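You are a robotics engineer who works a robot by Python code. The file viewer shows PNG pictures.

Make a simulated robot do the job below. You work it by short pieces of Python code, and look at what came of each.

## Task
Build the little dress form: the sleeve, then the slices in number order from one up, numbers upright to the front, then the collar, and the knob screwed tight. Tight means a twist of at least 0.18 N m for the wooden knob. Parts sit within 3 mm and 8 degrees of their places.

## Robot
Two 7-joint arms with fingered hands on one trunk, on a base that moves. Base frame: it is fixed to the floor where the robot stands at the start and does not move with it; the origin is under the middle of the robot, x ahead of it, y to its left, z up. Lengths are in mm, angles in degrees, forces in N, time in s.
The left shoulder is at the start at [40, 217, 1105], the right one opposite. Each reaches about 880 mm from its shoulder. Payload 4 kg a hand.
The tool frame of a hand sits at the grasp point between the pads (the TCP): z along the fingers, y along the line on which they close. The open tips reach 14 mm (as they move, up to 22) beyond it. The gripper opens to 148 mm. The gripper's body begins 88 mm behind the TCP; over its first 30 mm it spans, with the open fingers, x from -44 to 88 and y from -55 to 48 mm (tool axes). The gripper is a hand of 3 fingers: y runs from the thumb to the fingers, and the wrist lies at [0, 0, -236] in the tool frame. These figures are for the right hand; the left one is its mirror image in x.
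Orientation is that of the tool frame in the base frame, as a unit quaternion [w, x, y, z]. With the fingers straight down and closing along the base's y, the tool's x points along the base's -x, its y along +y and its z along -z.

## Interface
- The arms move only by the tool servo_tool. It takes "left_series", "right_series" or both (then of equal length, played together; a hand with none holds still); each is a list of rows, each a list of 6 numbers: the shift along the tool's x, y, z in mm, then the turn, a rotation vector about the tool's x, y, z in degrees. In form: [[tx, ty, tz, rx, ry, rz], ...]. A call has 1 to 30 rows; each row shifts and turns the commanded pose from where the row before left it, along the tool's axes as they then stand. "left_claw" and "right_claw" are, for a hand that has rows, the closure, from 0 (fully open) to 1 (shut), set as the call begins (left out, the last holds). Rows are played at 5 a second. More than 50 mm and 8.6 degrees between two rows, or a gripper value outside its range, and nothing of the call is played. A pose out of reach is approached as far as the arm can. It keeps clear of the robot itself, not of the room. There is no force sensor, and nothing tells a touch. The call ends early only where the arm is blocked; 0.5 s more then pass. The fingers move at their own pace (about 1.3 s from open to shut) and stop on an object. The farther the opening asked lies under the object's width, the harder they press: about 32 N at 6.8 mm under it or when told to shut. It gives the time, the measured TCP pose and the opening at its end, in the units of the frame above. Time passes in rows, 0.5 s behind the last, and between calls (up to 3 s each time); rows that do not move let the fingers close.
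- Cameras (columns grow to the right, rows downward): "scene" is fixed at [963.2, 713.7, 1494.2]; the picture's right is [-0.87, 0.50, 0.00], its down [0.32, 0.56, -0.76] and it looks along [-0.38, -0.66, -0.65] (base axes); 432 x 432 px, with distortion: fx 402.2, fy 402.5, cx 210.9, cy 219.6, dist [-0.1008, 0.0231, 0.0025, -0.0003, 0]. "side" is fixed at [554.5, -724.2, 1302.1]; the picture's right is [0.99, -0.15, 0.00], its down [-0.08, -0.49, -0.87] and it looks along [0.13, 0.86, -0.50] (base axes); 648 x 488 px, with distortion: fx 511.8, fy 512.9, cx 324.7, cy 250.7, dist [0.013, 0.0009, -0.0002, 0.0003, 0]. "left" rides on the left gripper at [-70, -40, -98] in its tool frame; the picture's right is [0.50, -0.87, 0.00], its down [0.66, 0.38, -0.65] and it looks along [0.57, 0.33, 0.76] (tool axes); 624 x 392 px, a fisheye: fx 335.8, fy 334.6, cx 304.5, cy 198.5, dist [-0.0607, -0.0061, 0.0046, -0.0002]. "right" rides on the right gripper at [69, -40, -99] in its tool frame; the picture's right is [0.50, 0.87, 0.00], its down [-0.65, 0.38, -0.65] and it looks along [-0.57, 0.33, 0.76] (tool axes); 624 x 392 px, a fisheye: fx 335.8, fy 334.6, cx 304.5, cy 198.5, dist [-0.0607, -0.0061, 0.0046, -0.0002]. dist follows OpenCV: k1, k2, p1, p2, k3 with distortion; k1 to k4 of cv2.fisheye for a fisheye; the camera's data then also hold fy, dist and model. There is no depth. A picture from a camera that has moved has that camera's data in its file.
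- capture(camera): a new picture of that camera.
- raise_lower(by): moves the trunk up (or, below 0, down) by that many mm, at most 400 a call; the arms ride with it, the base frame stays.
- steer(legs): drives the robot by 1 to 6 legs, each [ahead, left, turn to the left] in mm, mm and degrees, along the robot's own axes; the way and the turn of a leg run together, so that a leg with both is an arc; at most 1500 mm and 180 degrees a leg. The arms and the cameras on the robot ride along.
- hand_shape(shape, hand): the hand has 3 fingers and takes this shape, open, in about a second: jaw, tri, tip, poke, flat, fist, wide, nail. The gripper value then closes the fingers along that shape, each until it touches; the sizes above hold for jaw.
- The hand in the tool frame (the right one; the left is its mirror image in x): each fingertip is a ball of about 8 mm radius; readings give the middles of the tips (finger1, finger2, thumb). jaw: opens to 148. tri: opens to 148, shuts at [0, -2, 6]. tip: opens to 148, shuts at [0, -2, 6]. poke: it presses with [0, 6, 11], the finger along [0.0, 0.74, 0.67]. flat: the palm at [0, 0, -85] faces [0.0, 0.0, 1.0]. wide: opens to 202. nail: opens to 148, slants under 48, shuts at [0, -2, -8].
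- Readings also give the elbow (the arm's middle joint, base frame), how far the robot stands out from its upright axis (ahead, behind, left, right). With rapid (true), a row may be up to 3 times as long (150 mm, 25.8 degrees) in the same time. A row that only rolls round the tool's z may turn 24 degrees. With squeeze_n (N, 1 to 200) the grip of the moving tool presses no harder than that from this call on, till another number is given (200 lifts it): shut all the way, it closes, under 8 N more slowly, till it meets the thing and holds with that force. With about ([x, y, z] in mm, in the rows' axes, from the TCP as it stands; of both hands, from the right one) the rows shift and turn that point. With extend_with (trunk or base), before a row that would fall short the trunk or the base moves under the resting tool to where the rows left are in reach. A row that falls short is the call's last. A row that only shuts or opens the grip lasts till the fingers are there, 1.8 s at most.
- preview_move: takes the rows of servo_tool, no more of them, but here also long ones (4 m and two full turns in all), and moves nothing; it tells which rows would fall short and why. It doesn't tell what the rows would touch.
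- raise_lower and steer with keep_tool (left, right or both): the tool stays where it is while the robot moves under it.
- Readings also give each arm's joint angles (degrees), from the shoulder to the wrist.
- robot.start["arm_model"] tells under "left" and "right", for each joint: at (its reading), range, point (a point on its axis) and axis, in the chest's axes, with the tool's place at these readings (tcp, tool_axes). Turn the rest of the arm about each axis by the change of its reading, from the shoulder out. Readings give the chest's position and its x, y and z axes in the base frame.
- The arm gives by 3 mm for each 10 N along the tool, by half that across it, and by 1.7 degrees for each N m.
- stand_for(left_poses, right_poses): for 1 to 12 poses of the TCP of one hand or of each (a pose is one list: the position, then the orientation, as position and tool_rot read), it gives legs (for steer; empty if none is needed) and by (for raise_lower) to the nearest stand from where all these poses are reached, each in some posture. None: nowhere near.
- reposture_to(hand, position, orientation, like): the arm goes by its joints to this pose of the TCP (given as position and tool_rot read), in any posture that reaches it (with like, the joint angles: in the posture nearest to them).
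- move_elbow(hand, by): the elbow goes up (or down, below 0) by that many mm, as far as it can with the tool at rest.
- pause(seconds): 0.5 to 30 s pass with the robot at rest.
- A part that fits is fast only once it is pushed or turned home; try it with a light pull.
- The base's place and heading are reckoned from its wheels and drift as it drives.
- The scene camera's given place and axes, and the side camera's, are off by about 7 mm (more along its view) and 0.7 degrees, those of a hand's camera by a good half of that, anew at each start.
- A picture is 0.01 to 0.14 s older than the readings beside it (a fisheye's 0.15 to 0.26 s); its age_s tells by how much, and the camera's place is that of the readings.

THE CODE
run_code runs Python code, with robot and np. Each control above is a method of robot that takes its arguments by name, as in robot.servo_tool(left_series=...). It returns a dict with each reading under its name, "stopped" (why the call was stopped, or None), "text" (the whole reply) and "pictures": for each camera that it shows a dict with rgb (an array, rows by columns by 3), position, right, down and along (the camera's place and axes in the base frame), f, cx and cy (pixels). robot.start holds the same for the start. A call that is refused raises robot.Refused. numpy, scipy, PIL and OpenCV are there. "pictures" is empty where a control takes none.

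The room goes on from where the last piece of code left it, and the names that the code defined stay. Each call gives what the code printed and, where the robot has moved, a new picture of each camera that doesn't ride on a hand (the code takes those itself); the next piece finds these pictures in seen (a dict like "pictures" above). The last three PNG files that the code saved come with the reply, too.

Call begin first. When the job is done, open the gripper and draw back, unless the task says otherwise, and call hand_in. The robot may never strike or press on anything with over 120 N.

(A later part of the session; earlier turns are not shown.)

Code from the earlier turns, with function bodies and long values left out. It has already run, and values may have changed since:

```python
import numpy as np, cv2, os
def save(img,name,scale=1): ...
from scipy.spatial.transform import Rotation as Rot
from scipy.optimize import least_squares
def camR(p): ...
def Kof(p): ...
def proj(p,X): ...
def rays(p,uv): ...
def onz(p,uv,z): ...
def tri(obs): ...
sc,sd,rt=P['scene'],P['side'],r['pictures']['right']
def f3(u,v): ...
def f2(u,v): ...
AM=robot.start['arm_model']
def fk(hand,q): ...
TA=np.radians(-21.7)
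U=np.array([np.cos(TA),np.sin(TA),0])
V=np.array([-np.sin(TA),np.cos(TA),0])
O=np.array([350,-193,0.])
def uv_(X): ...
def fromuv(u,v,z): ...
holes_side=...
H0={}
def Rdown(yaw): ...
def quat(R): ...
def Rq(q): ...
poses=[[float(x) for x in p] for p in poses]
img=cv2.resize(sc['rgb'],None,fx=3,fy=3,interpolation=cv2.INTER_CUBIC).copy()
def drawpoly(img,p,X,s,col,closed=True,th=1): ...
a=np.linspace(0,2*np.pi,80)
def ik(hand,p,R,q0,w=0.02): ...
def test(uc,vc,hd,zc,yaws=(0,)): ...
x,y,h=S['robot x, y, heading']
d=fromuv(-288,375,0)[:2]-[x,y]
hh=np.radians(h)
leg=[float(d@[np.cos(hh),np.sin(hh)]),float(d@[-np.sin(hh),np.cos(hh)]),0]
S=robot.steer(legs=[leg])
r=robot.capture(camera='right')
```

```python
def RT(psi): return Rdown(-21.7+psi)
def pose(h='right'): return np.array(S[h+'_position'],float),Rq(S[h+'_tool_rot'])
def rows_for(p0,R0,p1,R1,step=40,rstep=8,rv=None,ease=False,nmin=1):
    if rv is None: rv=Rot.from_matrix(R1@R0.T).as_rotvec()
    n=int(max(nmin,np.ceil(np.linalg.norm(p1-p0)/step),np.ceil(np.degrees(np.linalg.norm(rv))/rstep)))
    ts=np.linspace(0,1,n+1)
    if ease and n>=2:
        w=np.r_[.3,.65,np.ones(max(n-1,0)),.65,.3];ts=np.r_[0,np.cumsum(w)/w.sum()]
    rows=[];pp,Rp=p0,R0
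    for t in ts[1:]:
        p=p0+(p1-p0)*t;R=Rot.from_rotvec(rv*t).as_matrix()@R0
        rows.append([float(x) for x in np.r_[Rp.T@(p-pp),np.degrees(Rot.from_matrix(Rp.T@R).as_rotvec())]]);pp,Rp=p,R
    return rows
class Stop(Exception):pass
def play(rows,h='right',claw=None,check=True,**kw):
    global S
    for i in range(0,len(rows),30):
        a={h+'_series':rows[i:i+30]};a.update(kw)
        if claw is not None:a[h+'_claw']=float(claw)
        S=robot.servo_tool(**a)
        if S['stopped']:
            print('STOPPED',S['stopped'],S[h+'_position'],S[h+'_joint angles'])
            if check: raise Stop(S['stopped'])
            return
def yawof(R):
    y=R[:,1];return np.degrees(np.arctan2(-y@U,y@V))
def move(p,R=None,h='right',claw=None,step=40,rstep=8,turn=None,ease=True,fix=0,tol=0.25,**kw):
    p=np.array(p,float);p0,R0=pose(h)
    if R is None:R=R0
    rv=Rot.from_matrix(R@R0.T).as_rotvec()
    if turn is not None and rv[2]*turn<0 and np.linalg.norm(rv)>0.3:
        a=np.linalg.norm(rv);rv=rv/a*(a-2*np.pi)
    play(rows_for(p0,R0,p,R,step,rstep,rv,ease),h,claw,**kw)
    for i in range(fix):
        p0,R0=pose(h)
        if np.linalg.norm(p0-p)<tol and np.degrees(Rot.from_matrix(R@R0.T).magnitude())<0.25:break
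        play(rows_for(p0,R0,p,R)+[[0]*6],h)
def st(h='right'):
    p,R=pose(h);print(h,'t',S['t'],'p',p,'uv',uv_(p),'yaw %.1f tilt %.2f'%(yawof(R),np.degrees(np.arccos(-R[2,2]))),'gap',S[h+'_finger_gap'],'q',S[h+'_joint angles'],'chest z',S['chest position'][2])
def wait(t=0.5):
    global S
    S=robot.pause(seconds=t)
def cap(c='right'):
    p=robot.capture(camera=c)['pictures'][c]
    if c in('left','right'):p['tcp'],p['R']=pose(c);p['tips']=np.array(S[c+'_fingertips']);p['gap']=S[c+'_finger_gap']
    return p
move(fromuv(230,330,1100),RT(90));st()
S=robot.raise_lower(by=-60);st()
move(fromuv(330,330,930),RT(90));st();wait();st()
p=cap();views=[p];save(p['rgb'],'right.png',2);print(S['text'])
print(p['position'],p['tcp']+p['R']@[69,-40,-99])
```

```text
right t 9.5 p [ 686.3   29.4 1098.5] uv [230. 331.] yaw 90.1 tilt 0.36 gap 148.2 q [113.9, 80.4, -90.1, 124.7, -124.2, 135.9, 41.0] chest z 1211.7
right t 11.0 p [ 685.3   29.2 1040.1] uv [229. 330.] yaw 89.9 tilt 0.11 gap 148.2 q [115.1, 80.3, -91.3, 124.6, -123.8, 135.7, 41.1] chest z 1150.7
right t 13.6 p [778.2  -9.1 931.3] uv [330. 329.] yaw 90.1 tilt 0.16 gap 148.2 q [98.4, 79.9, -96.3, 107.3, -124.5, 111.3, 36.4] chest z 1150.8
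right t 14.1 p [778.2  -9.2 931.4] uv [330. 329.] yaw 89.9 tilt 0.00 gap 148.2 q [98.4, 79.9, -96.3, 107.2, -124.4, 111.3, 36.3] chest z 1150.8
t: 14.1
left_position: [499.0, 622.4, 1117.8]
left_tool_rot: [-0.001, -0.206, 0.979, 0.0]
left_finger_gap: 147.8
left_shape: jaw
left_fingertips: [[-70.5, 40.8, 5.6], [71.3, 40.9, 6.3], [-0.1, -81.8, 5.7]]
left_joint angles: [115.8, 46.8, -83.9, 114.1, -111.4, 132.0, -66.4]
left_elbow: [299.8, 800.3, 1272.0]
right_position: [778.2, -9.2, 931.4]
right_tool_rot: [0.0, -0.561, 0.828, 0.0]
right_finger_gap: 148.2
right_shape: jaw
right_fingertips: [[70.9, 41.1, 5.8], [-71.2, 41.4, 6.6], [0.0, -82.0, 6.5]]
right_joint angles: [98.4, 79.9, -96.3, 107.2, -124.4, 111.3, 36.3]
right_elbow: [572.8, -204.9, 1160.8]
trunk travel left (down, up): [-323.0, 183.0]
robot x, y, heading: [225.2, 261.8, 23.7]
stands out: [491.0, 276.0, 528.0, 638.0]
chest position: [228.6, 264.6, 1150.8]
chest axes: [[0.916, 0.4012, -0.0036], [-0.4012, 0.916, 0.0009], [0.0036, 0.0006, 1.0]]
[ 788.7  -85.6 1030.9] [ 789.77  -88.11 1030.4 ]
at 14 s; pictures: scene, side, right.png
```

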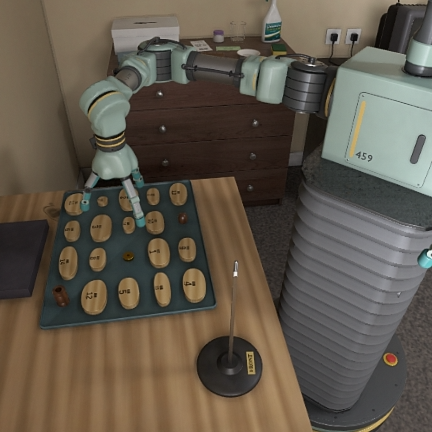

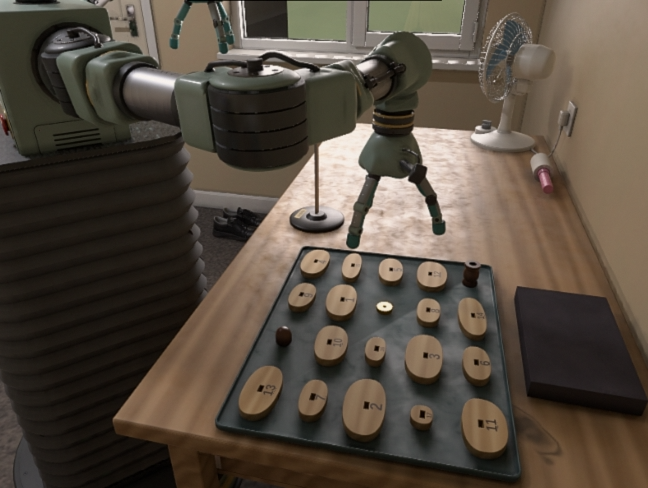

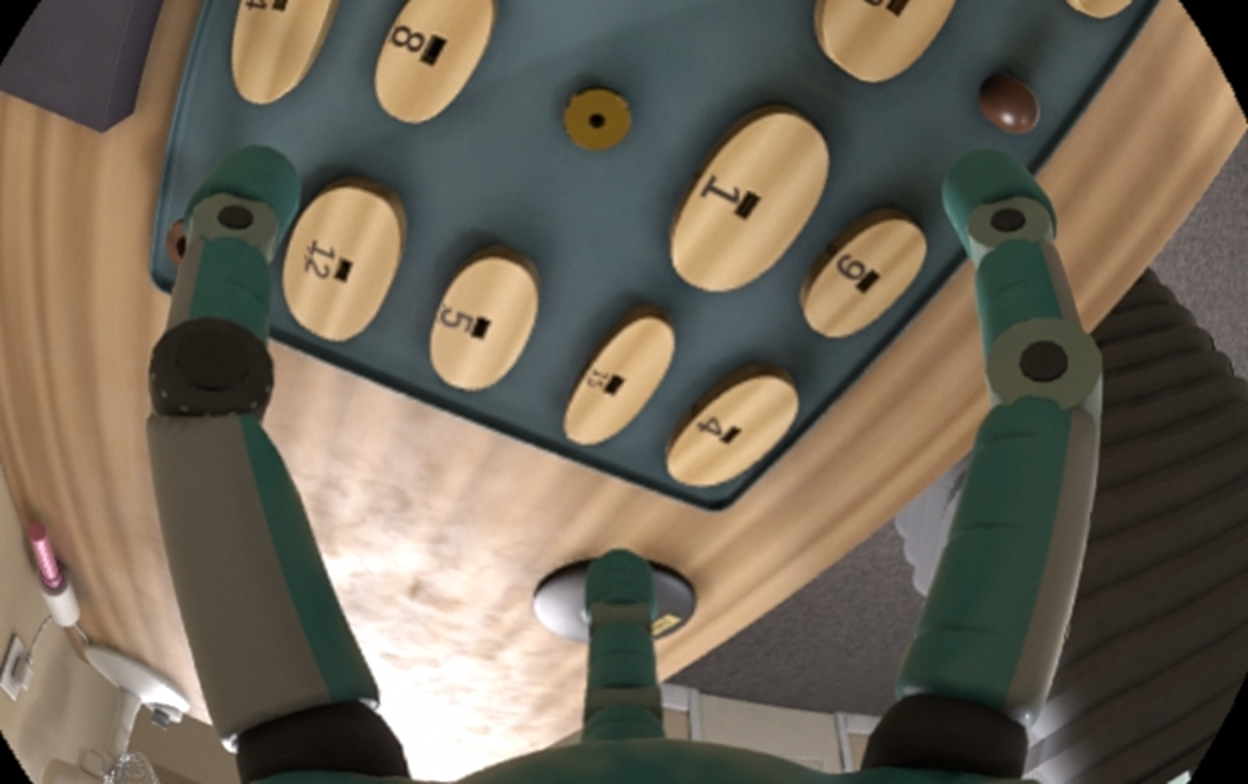

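```python
def tilted(psi,t):
    # tilt so that the camera looks more nearly straight down (t>0)
    ax=np.cross([0,0,1.],[-0.57,0.33,0.76]);ax/=np.linalg.norm(ax)
    return RT(psi)@Rot.from_rotvec(-ax*np.radians(t)).as_matrix()
def look(u,v,z,psi,t=0,turn=None):
    move(fromuv(u,v,z),tilted(psi,t),turn=turn);wait(0.6);p=cap();views.append(p);st();
    return p
for a in [(330,200,900,90,0),(300,60,900,90,0),(400,120,930,90,20),(260,280,930,90,25),(330,250,900,20,0),(250,250,900,-25,15),(330,330,900,60,0),(330,300,900,150,0),(380,300,910,200,15),(330,380,900,260,0),(330,260,920,250,20)]:
    p=look(*a);print(np.round(p['R'].T@(p['position']-p['tcp']),1))
def sheet(ims,name,cols=3,scale=1):
    h,w=ims[0].shape[:2];rows=-(-len(ims)//cols);o=np.zeros((rows*h,cols*w,3),np.uint8)
    for i,m in enumerate(ims):o[i//cols*h:i//cols*h+m.shape[0],i%cols*w:i%cols*w+m.shape[1]]=m
    save(o,name,scale)
sheet([v['rgb'] for v in views],'a.png',3,0.8)
```

```text
right t 16.6 p [ 729.5 -127.6  900.4] uv [328. 201.] yaw 90.1 tilt 0.11 gap 148.2 q [94.4, 97.1, -96.4, 107.7, -125.1, 106.7, 21.9] chest z 1151.1
[ 68.1 -40.1 -98.8]
right t 19.2 p [ 651.9 -249.3  899. ] uv [301.  59.] yaw 90.1 tilt 0.11 gap 148.2 q [92.1, 114.5, -92.6, 104.1, -125.8, 108.7, 0.0] chest z 1145.0
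[  68.8  -39.7 -101. ]
right t 21.6 p [ 765.3 -229.9  929.9] uv [400. 119.] yaw 91.5 tilt 20.09 gap 148.2 q [80.8, 95.2, -80.7, 100.0, -148.6, 119.2, 8.6] chest z 1148.5
[ 66.5 -40.6 -99.9]
right t 24.6 p [695.2 -29.  930.1] uv [260. 280.] yaw 92.6 tilt 25.21 gap 148.2 q [84.3, 77.3, -85.3, 131.2, -162.9, 149.8, 35.5] chest z 1152.6
[ 68.2 -40.4 -98.8]
right t 28.2 p [749.7 -83.4 900.2] uv [331. 250.] yaw 19.6 tilt 0.36 gap 148.2 q [67.6, 90.7, -71.0, 108.0, -123.7, 104.8, 100.0] chest z 1152.6
[ 69.2 -38.1 -98.5]
right t 31.1 p [675.8 -51.5 898.7] uv [250. 252.] yaw -24.1 tilt 14.57 gap 148.2 q [65.0, 91.8, -70.5, 113.4, -115.0, 111.5, 145.3] chest z 1152.6
[ 70.7 -41.6 -99.7]
right t 35.0 p [778.1  -9.5 900.7] uv [330. 329.] yaw 60.0 tilt 0.26 gap 148.2 q [69.8, 79.3, -69.2, 106.9, -130.0, 112.3, 65.7] chest z 1152.6
[ 69.  -39.3 -99.4]
right t 39.0 p [767.4 -35.5 900.4] uv [330. 301.] yaw 149.9 tilt 0.16 gap 148.2 q [72.2, 83.8, -73.4, 107.8, -126.9, 108.5, -25.5] chest z 1152.6
[ 69.4 -39.6 -99.9]
right t 42.1 p [814.5 -54.5 907. ] uv [380. 300.] yaw -158.9 tilt 15.24 gap 148.2 q [69.5, 89.6, -72.3, 105.9, -119.0, 85.9, -72.9] chest z 1152.6
[  67.6  -39.9 -100.7]
right t 45.2 p [796.4  38.4 901. ] uv [329. 380.] yaw -100.1 tilt 0.23 gap 148.2 q [81.8, 72.3, -82.7, 104.2, -128.2, 109.9, -128.3] chest z 1154.7
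[  68.4  -39.6 -100.9]
right t 47.8 p [752.  -74.9 921.2] uv [330. 258.] yaw -108.6 tilt 19.95 gap 148.2 q [75.7, 98.2, -79.5, 103.5, -98.8, 86.8, -137.3] chest z 1150.7
[ 68.  -38.9 -98.5]
at 48 s; pictures: scene, side, a.png
```

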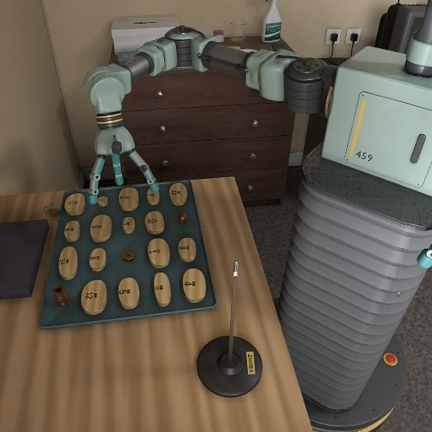

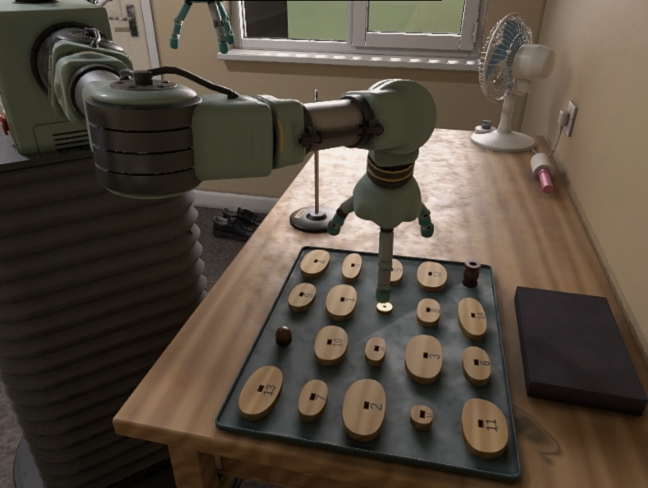

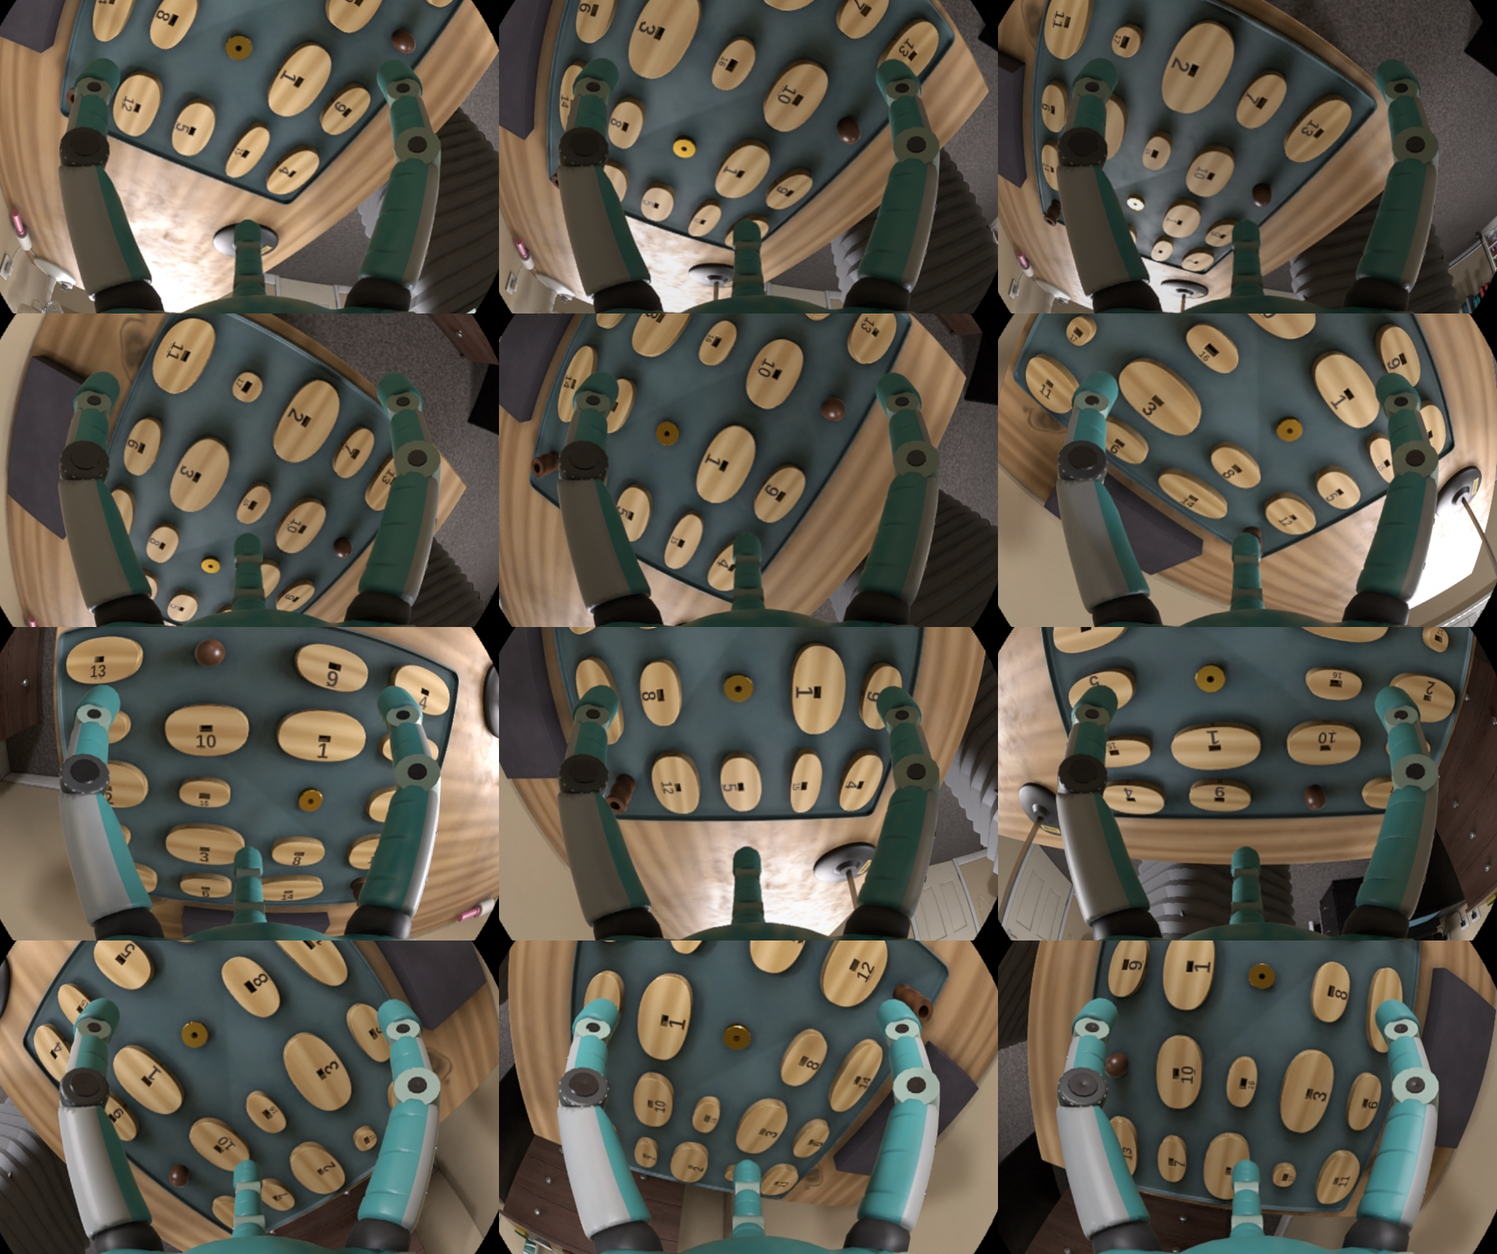

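```python
import pickle
def ortho(p,c,ex,ey,w,h,res):
    # image: columns along ex, rows along ey, centred at c; w,h in mm, res px/mm
    W,H=int(w*res),int(h*res)
    xs=(np.arange(W)-(W-1)/2)/res;ys=(np.arange(H)-(H-1)/2)/res
    X=np.array(c)+xs[None,:,None]*ex+ys[:,None,None]*ey
    q=proj(p,X.reshape(-1,3)).reshape(H,W,2).astype(np.float32)
    return cv2.remap(p['rgb'],q[...,0],q[...,1],cv2.INTER_CUBIC,borderMode=cv2.BORDER_CONSTANT)
# view as seen from the wall side: numbers upright. columns along +V, rows along +U
ims=[ortho(v,fromuv(335,265,770),V,U,540,420,1.0) for v in views]
sheet(ims,'a.png',3,0.9)
```

```text
at 48 s; pictures: a.png
```

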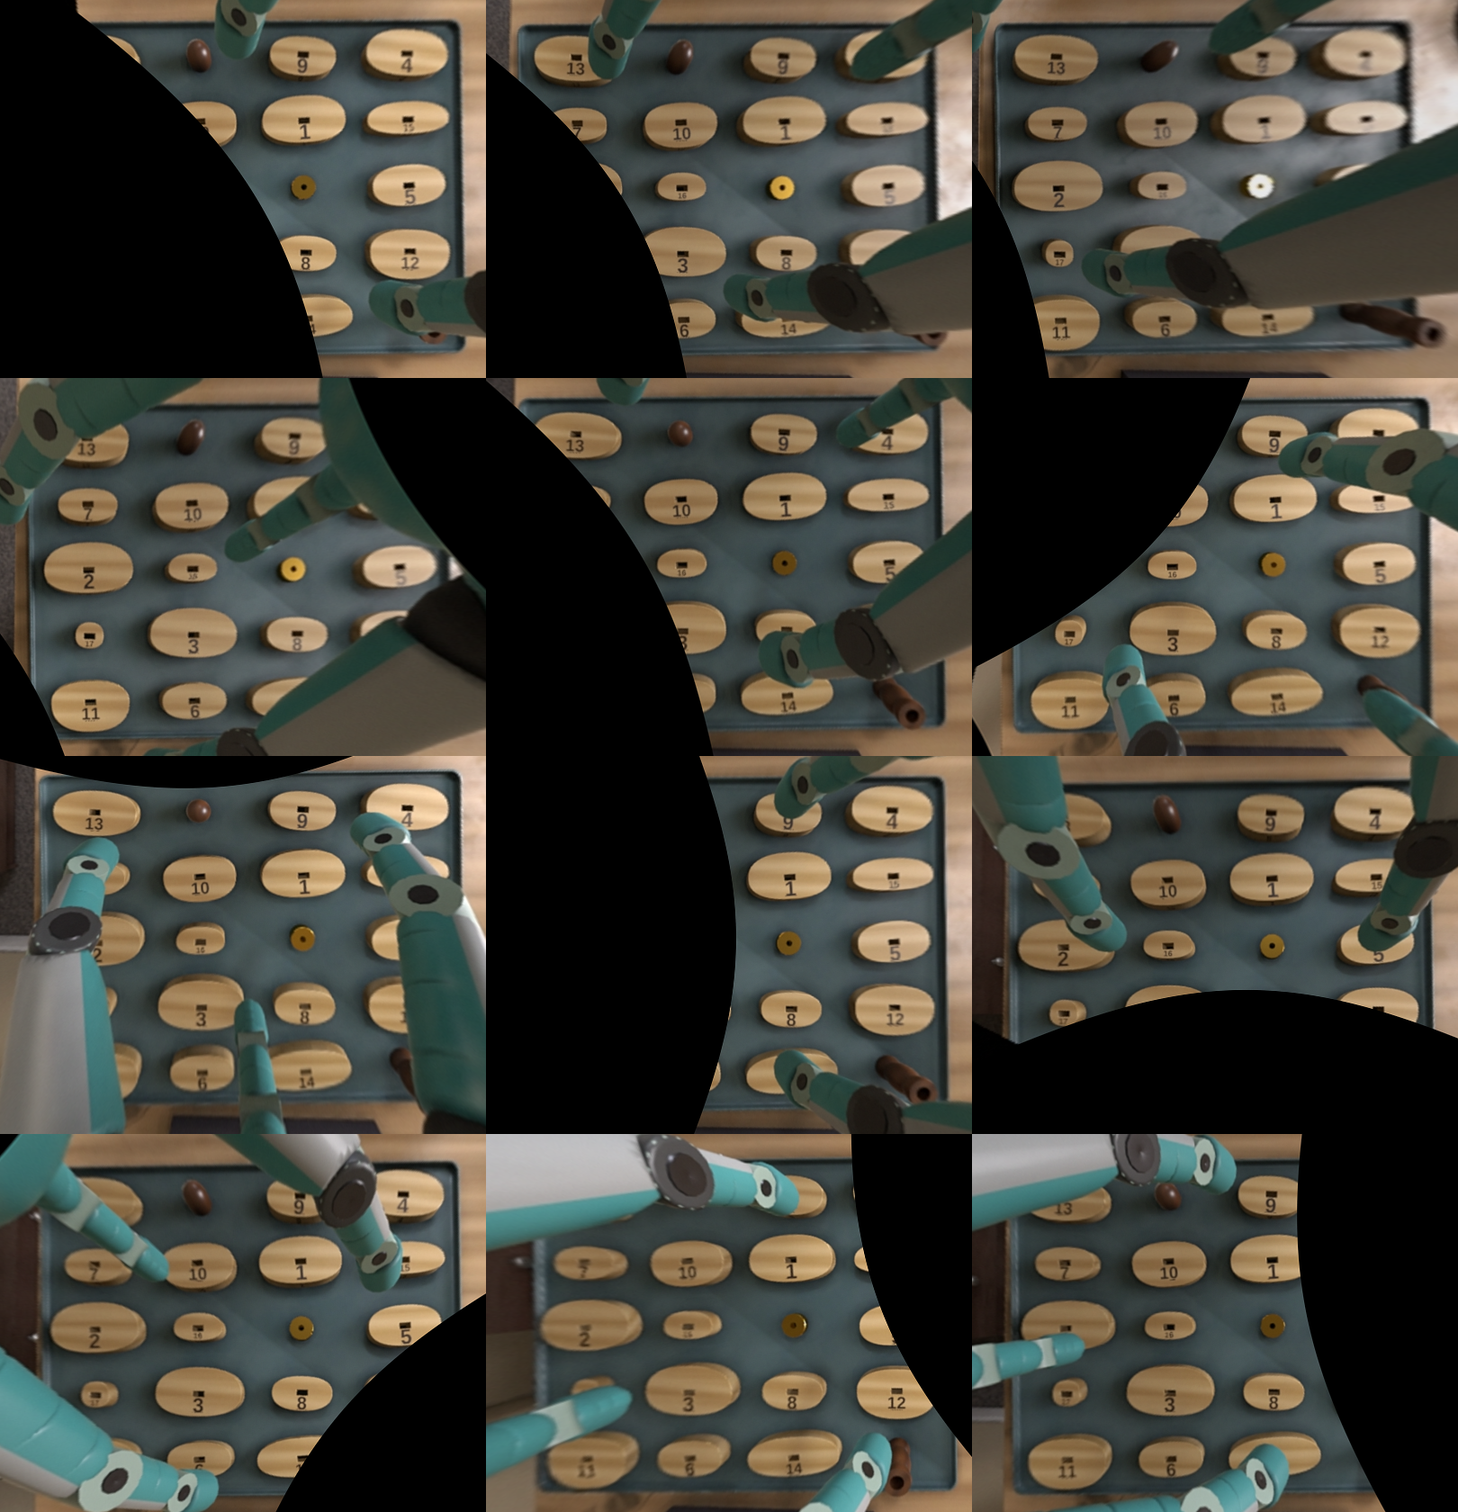

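```python
grid={13:(0,0),9:(0,2),4:(0,3),7:(1,0),10:(1,1),1:(1,2),15:(1,3),2:(2,0),16:(2,1),5:(2,3),17:(3,0),3:(3,1),8:(3,2),12:(3,3),11:(4,0),6:(4,1),14:(4,2)}
H1={k:fromuv(191+72*i-1.6*j,95+116*j+1.6*i,770) for k,(i,j) in grid.items()}
ref={13:6,9:6,4:7,7:3,10:4,1:4,15:4,2:3,16:1,5:7,17:3,3:3,8:7,12:7,11:3,6:3,14:5}
ims=[]
for k in range(1,18):
    im=ortho(views[ref[k]],H1[k],V,U,60,60,4).copy();cv2.drawMarker(im,(120,120),(255,0,0),0,10);ims.append(im)
sheet(ims,'a.png',6)
```

```text
at 48 s; pictures: a.png
```

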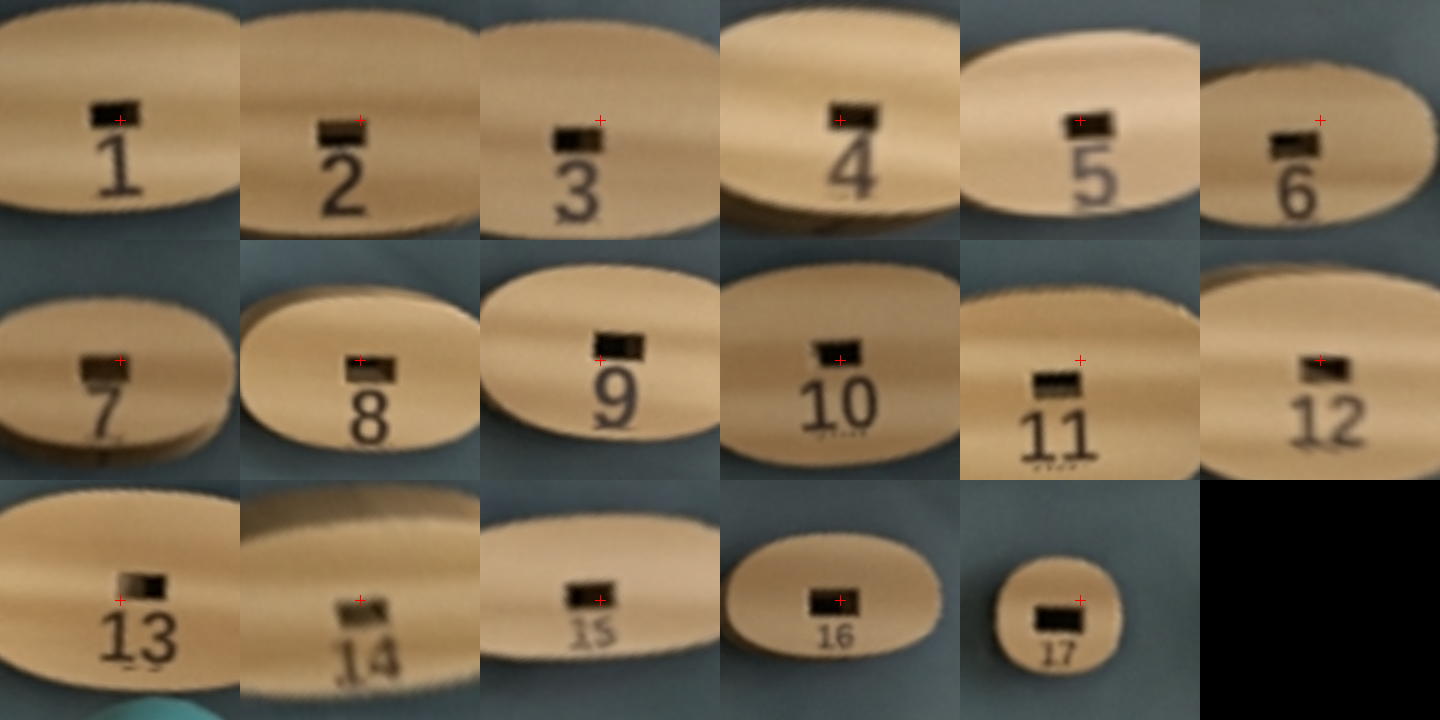

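```python
hc={1:(115,114),2:(342,134),3:(578,140),4:(854,117),5:(1089,125),6:(1295,145),7:(105,369),8:(371,369),9:(619,346),10:(838,353),11:(1057,384),12:(1325,369),13:(143,587),14:(362,613),15:(590,596),16:(834,602),17:(1059,619)}
H2={k:H1[k]+V*((a%240)-119.5)/4+U*((b%240)-119.5)/4 for k,(a,b) in hc.items()}
def gray(im): return im.astype(np.float32)@np.array([.5,.4,.1],np.float32)
def subpix(m):
    i,j=np.unravel_index(np.argmax(m),m.shape);di=dj=0
    if 0<i<m.shape[0]-1:di=.5*(m[i-1,j]-m[i+1,j])/(m[i-1,j]-2*m[i,j]+m[i+1,j])
    if 0<j<m.shape[1]-1:dj=.5*(m[i,j-1]-m[i,j+1])/(m[i,j-1]-2*m[i,j]+m[i,j+1])
    return j+dj,i+di,m[i,j]
def hp(g,s=16): return g/np.maximum(cv2.GaussianBlur(g,(0,0),s),5)
obs=[]
for k in range(1,15):
    dh=13 if k in(6,7,8,9,14) else 15
    c=H2[k]+U*(4.5+dh/2)
    T=gray(ortho(views[ref[k]],c,V,U,24,dh,4))
    for i,v in enumerate(views):
        d=np.linalg.norm(c-v['position'])
        if d>400:continue
        G=gray(ortho(v,c,V,U,24+22,dh+22,4))
        if (G<1).mean()>0.02:continue
        m=cv2.matchTemplate(G,T,cv2.TM_CCOEFF_NORMED);x,y,s=subpix(m)
        if s>0.8:
            X=c+V*(x-44)/4+U*(y-44)/4;obs.append((i,k,proj(v,X)[0],s))
print(len(obs),[sum(o[0]==i for o in obs) for i in range(len(views))])
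CAM0={'right':np.array([69,-40,-99.]),'left':np.array([-70,-40,-98.])}
p=robot.start['pictures']['right'];RC0=camR(p)@Rq(robot.start['right_tool_rot'])
print(np.mean([camR(v)@v['R'] for v in views],0))
RC0=np.mean([camR(v)@v['R'] for v in views],0);u_,s_,vt_=np.linalg.svd(RC0);RC0=u_@vt_
def corr(v,m,mode,d=None):
    q=dict(v);Rc=camR(v);pos=v['position']
    Rt=Rc.T@RC0
    if mode=='tcp': Rt=v['R'];Rc=RC0@Rt.T;pos=v['tcp']+Rt@CAM0['right']
    if mode=='tcpR': pos=v['tcp']+Rt@CAM0['right']
    if mode=='mean': pos=(pos+v['tcp']+Rt@CAM0['right'])/2
    Rc=Rot.from_rotvec(np.radians(m[3:6])).as_matrix()@Rc;pos=pos+Rt@m[:3]
    if d is not None: pos=pos+d[:3];Rc=Rc@Rot.from_rotvec(np.radians(d[3:])).as_matrix().T
    q['position']=pos;q['right'],q['down'],q['along']=Rc;return q
ks=sorted({o[1] for o in obs})
def ba(mode,free=False):
    x0=np.r_[np.zeros(6),np.concatenate([H2[k]+U*12 for k in ks]),np.zeros(6*len(views) if free else 0)]
    def f(x):
        Xs=x[6:6+3*len(ks)].reshape(-1,3);D=x[6+3*len(ks):].reshape(-1,6);out=[]
        for i,v in enumerate(views):
            oo=[o for o in obs if o[0]==i]
            if not oo:continue
            q=corr(v,x[:6],mode,D[i] if free else None)
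            out.append((proj(q,[Xs[ks.index(o[1])] for o in oo])-[o[2] for o in oo]).ravel())
        if free:out.append((D*[.3,.3,.3,2,2,2]).ravel())
        return np.concatenate(out)
    s=least_squares(f,x0,loss='soft_l1',f_scale=0.7);r=s.fun[:2*len(obs)]
    print(mode,free,'mount',s.x[:6],'rms',r.std(),'med',np.median(abs(r)))
    return s.x
for mode in('cam','tcp','tcpR','mean'):x=ba(mode)
x=ba('cam',True);print(x[6:6+3*len(ks)].reshape(-1,3));print(x[6+3*len(ks):].reshape(-1,6))
```

```text
84 [5, 8, 6, 8, 5, 9, 9, 5, 5, 8, 7, 9]
[[ 0.5   0.87 -0.  ]
 [-0.66  0.38 -0.65]
 [-0.57  0.33  0.76]]
cam False mount [ 3.57 -5.04 -5.27  0.39  0.04  0.07] rms 0.6585794878934762 med 0.3297303135682199
tcp False mount [ 3.78 -4.49 -6.24  0.4   0.2  -0.22] rms 0.7467291771593544 med 0.4455250590169726
tcpR False mount [ 3.89 -4.46 -6.01  0.45  0.23 -0.23] rms 0.7108780674036984 med 0.44966716200251966
mean False mount [ 3.72 -4.73 -5.84  0.41  0.13 -0.08] rms 0.5152833408362458 med 0.2655176144789806
cam True mount [ 3.72 -4.87 -6.1   0.38  0.09 -0.01] rms 0.05957209232502325 med 0.03566801840686651
[[ 725.78   15.24  768.26]
 [ 710.81 -236.16  768.25]
 [ 824.61 -151.41  768.37]
 [ 698.01  154.32  768.13]
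 [ 839.97  100.09  767.94]
 [ 894.39 -178.38  768.55]
 [ 639.09 -208.54  768.26]
 [ 866.51  -38.95  768.33]
 [ 653.71   42.97  768.11]
 [ 682.86  -96.39  768.26]
 [ 852.24 -290.31  768.38]
 [ 910.54   72.08  768.47]
 [ 568.99 -181.18  768.25]
 [ 937.38  -66.39  768.4 ]]
[[-0.04 -1.03  0.48 -0.05  0.03  0.  ]
 [-0.14 -0.43  0.19 -0.01  0.02  0.03]
 [ 0.06  0.43 -0.46  0.01  0.04 -0.02]
 [-0.43 -0.59  0.04 -0.06  0.    0.03]
 [-0.26  0.83  0.71  0.12  0.    0.03]
 [ 0.1  -0.37  0.04 -0.05 -0.05  0.04]
 [ 1.19 -0.61 -0.29 -0.07  0.   -0.02]
 [ 0.    0.36  0.03  0.05 -0.   -0.02]
 [-0.62  0.51 -1.27 -0.01 -0.01 -0.04]
 [ 0.2   0.09  0.64  0.01  0.   -0.04]
 [-0.09 -0.14 -0.71 -0.01 -0.03  0.04]
 [ 0.12  0.96  0.49  0.1  -0.02 -0.01]]
at 48 s; pictures: none, as the robot has not moved
```

```python
MOUNT=x[:6].copy();XB=x.copy()
Dv=x[6+3*len(ks):].reshape(-1,6)
cviews=[corr(v,MOUNT,'cam',Dv[i]) for i,v in enumerate(views)]
def ccap(): return corr(cap('right'),MOUNT,'mean')
ZS=768.3
move(fromuv(300,400,1110),RT(250));st()
rv=[]
def look2(u,v,z,psi,t=0,turn=None):
    move(fromuv(u,v,z),tilted(psi,t),turn=turn);wait(0.6);p=ccap();st();return p
rv.append(look2(145,655,1100,270))
rv.append(look2(145,655,1100,180))
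rv.append(look2(145,655,1100,90))
sheet([v['rgb'] for v in rv],'a.png',2,1.2)
```

```text
right t 50.2 p [ 776.3   69.  1109. ] uv [299. 401.] yaw -109.8 tilt 0.00 gap 148.2 q [113.1, 64.6, -85.0, 99.5, -136.6, 149.7, -137.9] chest z 1155.0
right t 54.1 p [ 727.4  361.3 1099.9] uv [146. 655.] yaw -90.3 tilt 0.23 gap 148.2 q [104.4, 25.4, -77.9, 90.4, -128.6, 137.5, -118.1] chest z 1154.5
right t 58.3 p [ 725.8  361.8 1100.9] uv [144. 654.] yaw -179.7 tilt 0.41 gap 148.2 q [103.3, 24.8, -75.6, 89.7, -132.1, 141.2, -31.2] chest z 1152.9
right t 62.4 p [ 728.5  362.5 1098.1] uv [146. 656.] yaw 89.9 tilt 0.16 gap 148.2 q [103.2, 25.1, -76.4, 90.1, -131.1, 139.4, 60.5] chest z 1155.1
at 62 s; pictures: scene, side, a.png
```

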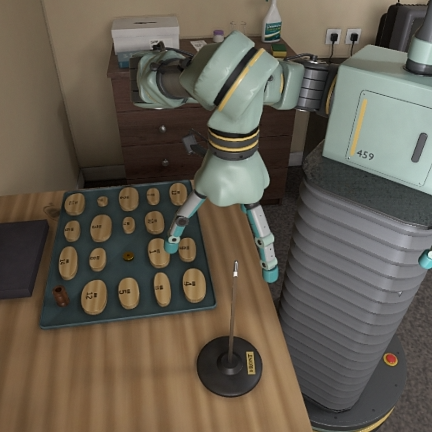

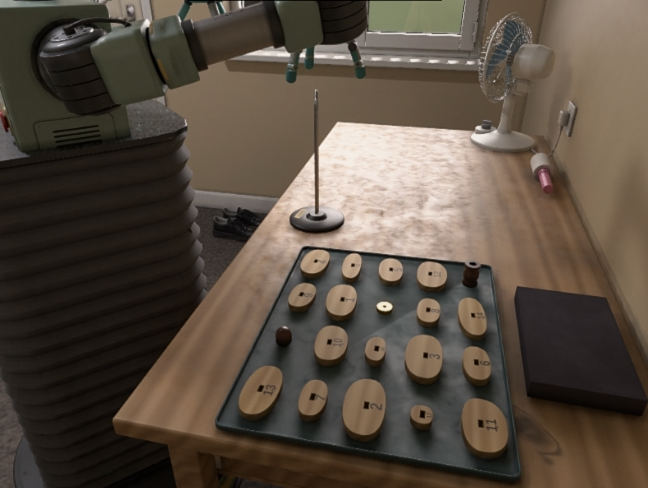

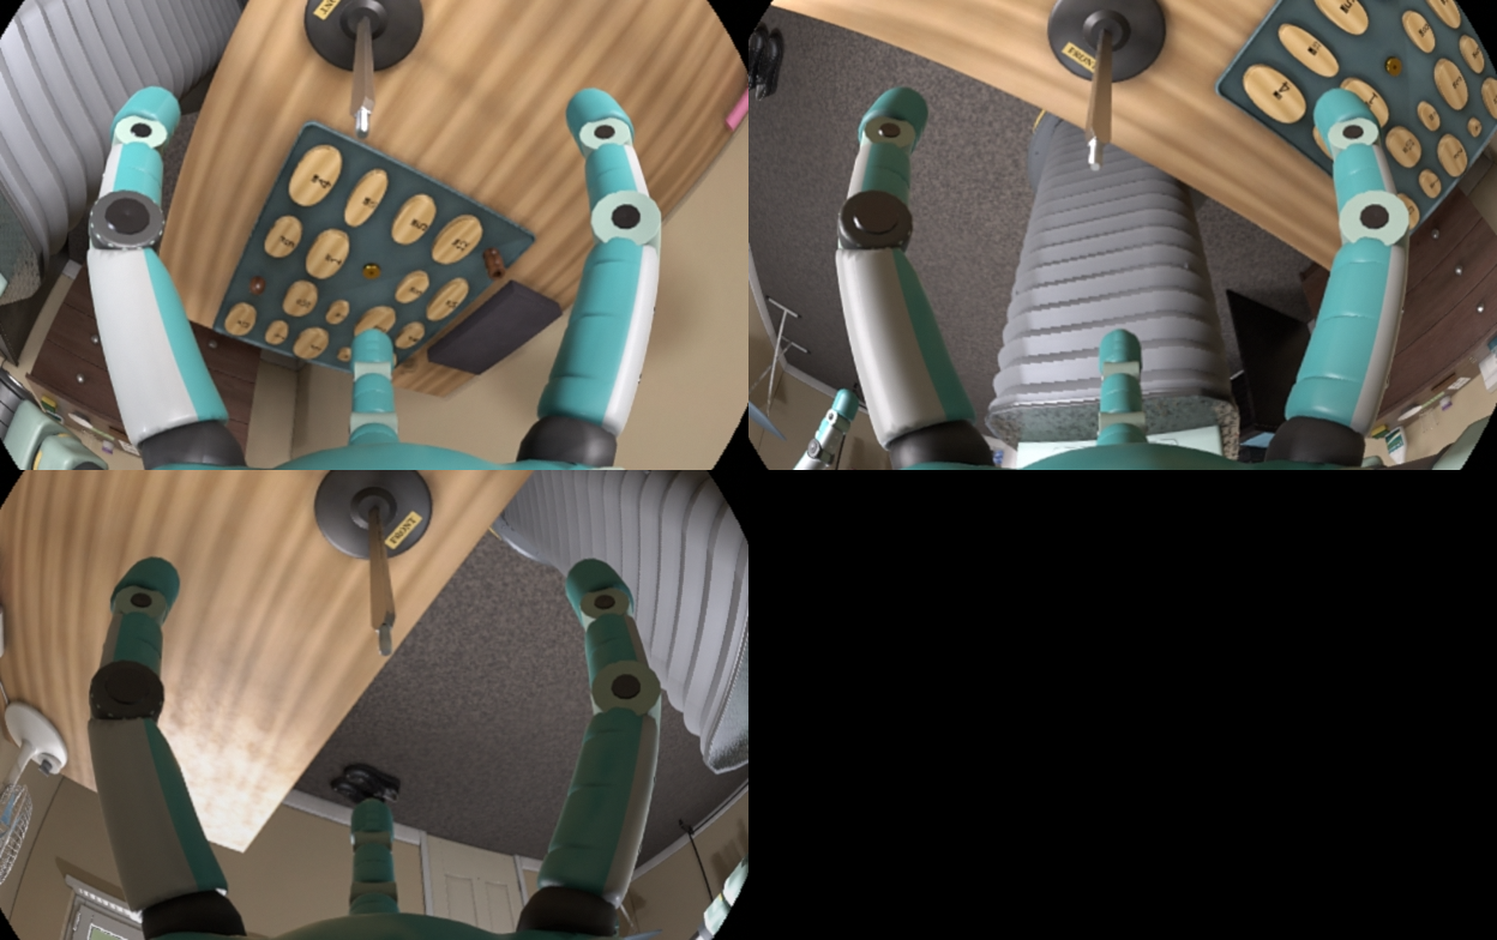

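```python
s=1.2
tp=[(361/s,134/s),((1095-749)/s,167/s),(385/s,(653-470)/s)]
print(tri(list(zip(rv,tp))))
rv.append(look2(145,655,1025,60))
rv.append(look2(145,655,1025,150))
rv.append(look2(145,655,1025,240))
rv.append(look2(145,655,1025,290))
TIP=tri(list(zip(rv,tp)))[0]
def crop(p,X,w=50,h=50,s=6):
    c=np.round(proj(p,X)[0]).astype(int);im=cv2.copyMakeBorder(p['rgb'],200,200,200,200,cv2.BORDER_CONSTANT)[c[1]-h+200:c[1]+h+200,c[0]-w+200:c[0]+w+200]
    return cv2.resize(im,None,fx=s,fy=s,interpolation=cv2.INTER_CUBIC)
def vert(p,c,w,h,res):
    d=np.array(c)-p['position'];d[2]=0;d/=np.linalg.norm(d);ex=np.cross(d,[0,0,1.])
    return ortho(p,c,ex,np.array([0,0,-1.]),w,h,res),ex
sheet([vert(v,TIP-[0,0,20],30,60,12)[0] for v in rv[3:]],'a.png',4)
sheet([crop(v,TIP-[0,0,15],30,60,6) for v in rv[3:]],'b.png',4)
```

```text
(array([ 721.16,  372.51, 1058.48]), [array([-0.2,  0.8]), array([-0.8, -0.6]), array([ 0.3, -0.1])])
right t 64.8 p [ 726.4  361.4 1026.1] uv [145. 654.] yaw 60.0 tilt 0.00 gap 148.2 q [92.7, 26.4, -73.2, 96.3, -137.7, 137.3, 94.2] chest z 1152.0
right t 68.9 p [ 727.7  362.4 1023.8] uv [146. 656.] yaw 150.0 tilt 0.11 gap 148.2 q [101.4, 27.6, -86.7, 96.2, -120.4, 120.3, 13.7] chest z 1152.0
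right t 73.0 p [ 726.6  362.2 1026. ] uv [145. 655.] yaw -119.8 tilt 0.16 gap 148.2 q [108.4, 27.3, -96.9, 96.1, -109.3, 109.5, -72.3] chest z 1152.0
right t 76.2 p [ 727.   363.1 1024.6] uv [145. 656.] yaw -70.1 tilt 0.23 gap 148.2 q [110.3, 27.1, -99.8, 96.0, -106.1, 106.5, -121.3] chest z 1152.1
at 76 s; pictures: scene, side, a.png, b.png
```

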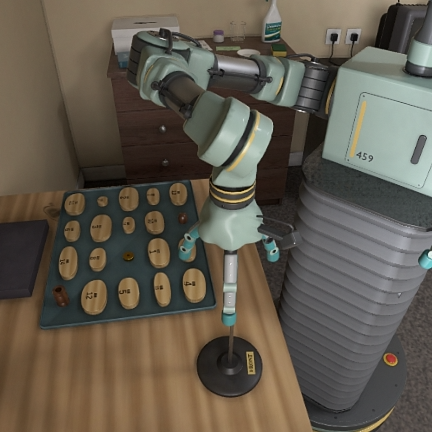

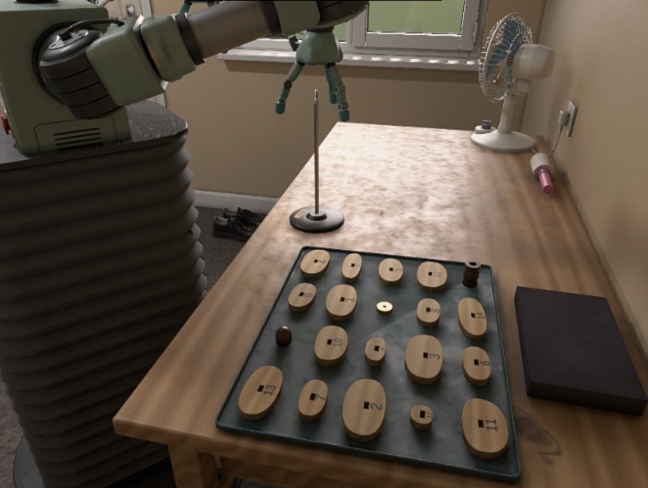

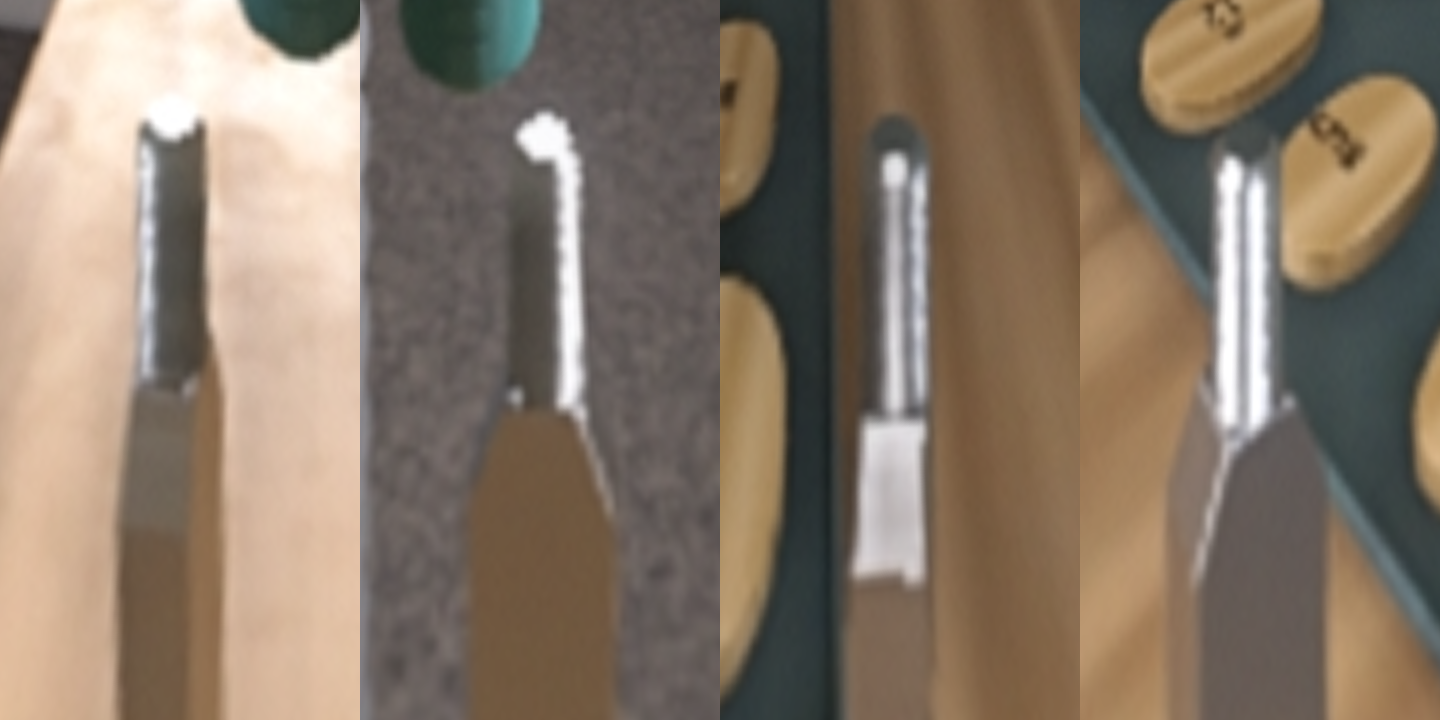

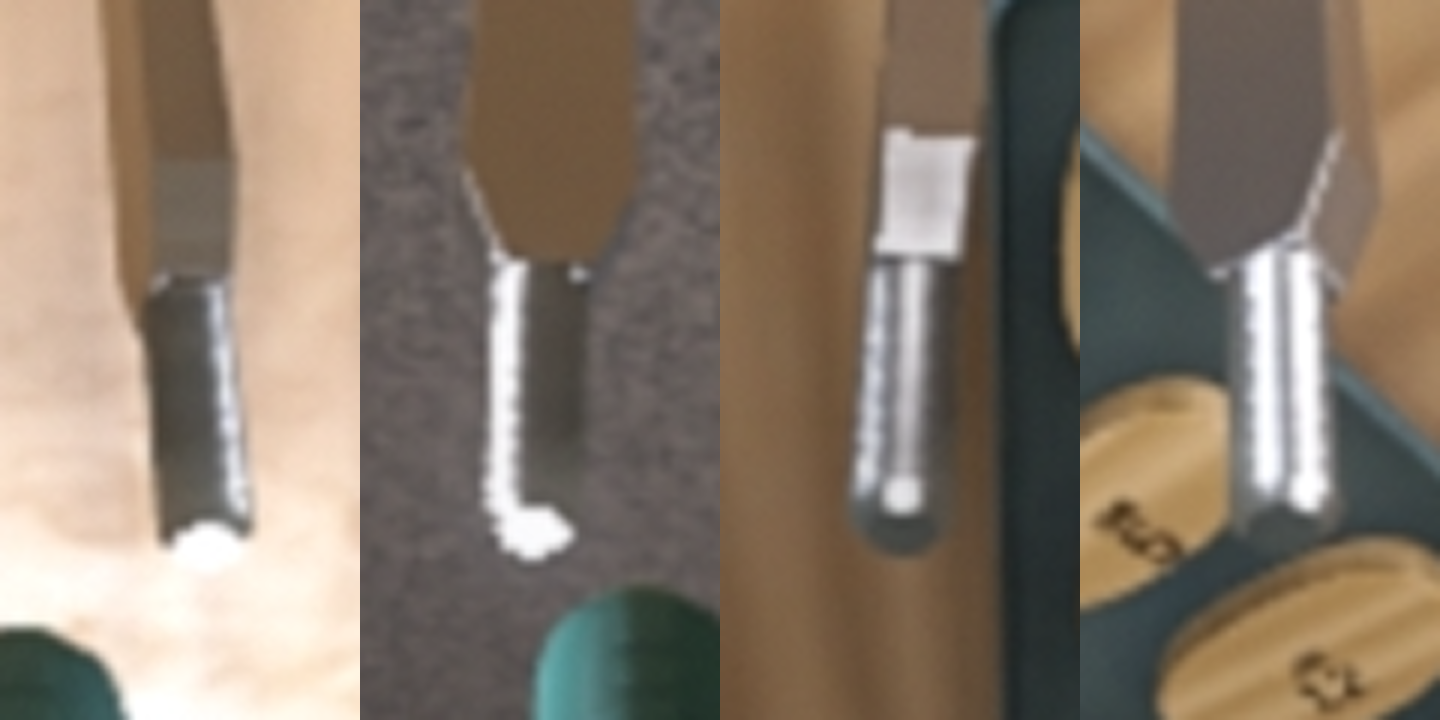

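```python
def show_grid(im,res,step=5):
    im=im.copy();H,W=im.shape[:2]
    for k in range(-20,21):
        x=int(round((W-1)/2+k*step*res));y=int(round((H-1)/2+k*step*res))
        cv2.line(im,(x,0),(x,8),(255,0,0),1);cv2.line(im,(0,y),(8,y),(255,0,0),1)
    return im
for v in rv[3:]:
    im,ex=vert(v,[TIP[0],TIP[1],1005],30,10,12)
    g=im.astype(float).mean(0);d=np.linalg.norm(np.gradient(cv2.GaussianBlur(g[None],(0,0),1.5)[0],axis=0),axis=1)
    from scipy.signal import find_peaks
    pk=find_peaks(d,prominence=.6)[0];print('ex angle',np.degrees(np.arctan2(ex@V,ex@U)).round(1),[(round((k-179.5)/12,2),round(d[k],1)) for k in pk])
sheet([show_grid(vert(v,[TIP[0],TIP[1],1000],30,130,7)[0],7) for v in rv],'a.png',7)
sheet([ortho(v,[TIP[0],TIP[1],760],-V,-U,160,160,3) for v in rv[:3]]+[ortho(v,[TIP[0],TIP[1],760],-V,-U,160,160,3) for v in rv[3:6]],'b.png',3)
```

```text
ex angle 7.3 [(np.float64(-5.21), np.float64(11.4)), (np.float64(0.88), np.float64(3.2)), (np.float64(3.71), np.float64(9.3))]
ex angle 87.6 [(np.float64(-14.29), np.float64(3.3)), (np.float64(-7.62), np.float64(0.9)), (np.float64(-6.21), np.float64(2.0)), (np.float64(6.04), np.float64(2.0)), (np.float64(12.79), np.float64(1.1)), (np.float64(14.38), np.float64(0.7))]
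ex angle 175.5 [(np.float64(-4.62), np.float64(4.2)), (np.float64(2.04), np.float64(1.7)), (np.float64(2.88), np.float64(5.7)), (np.float64(5.79), np.float64(1.4))]
ex angle -128.8 [(np.float64(-7.79), np.float64(4.8)), (np.float64(-5.12), np.float64(4.5)), (np.float64(5.62), np.float64(8.9))]
at 76 s; pictures: a.png, b.png
```

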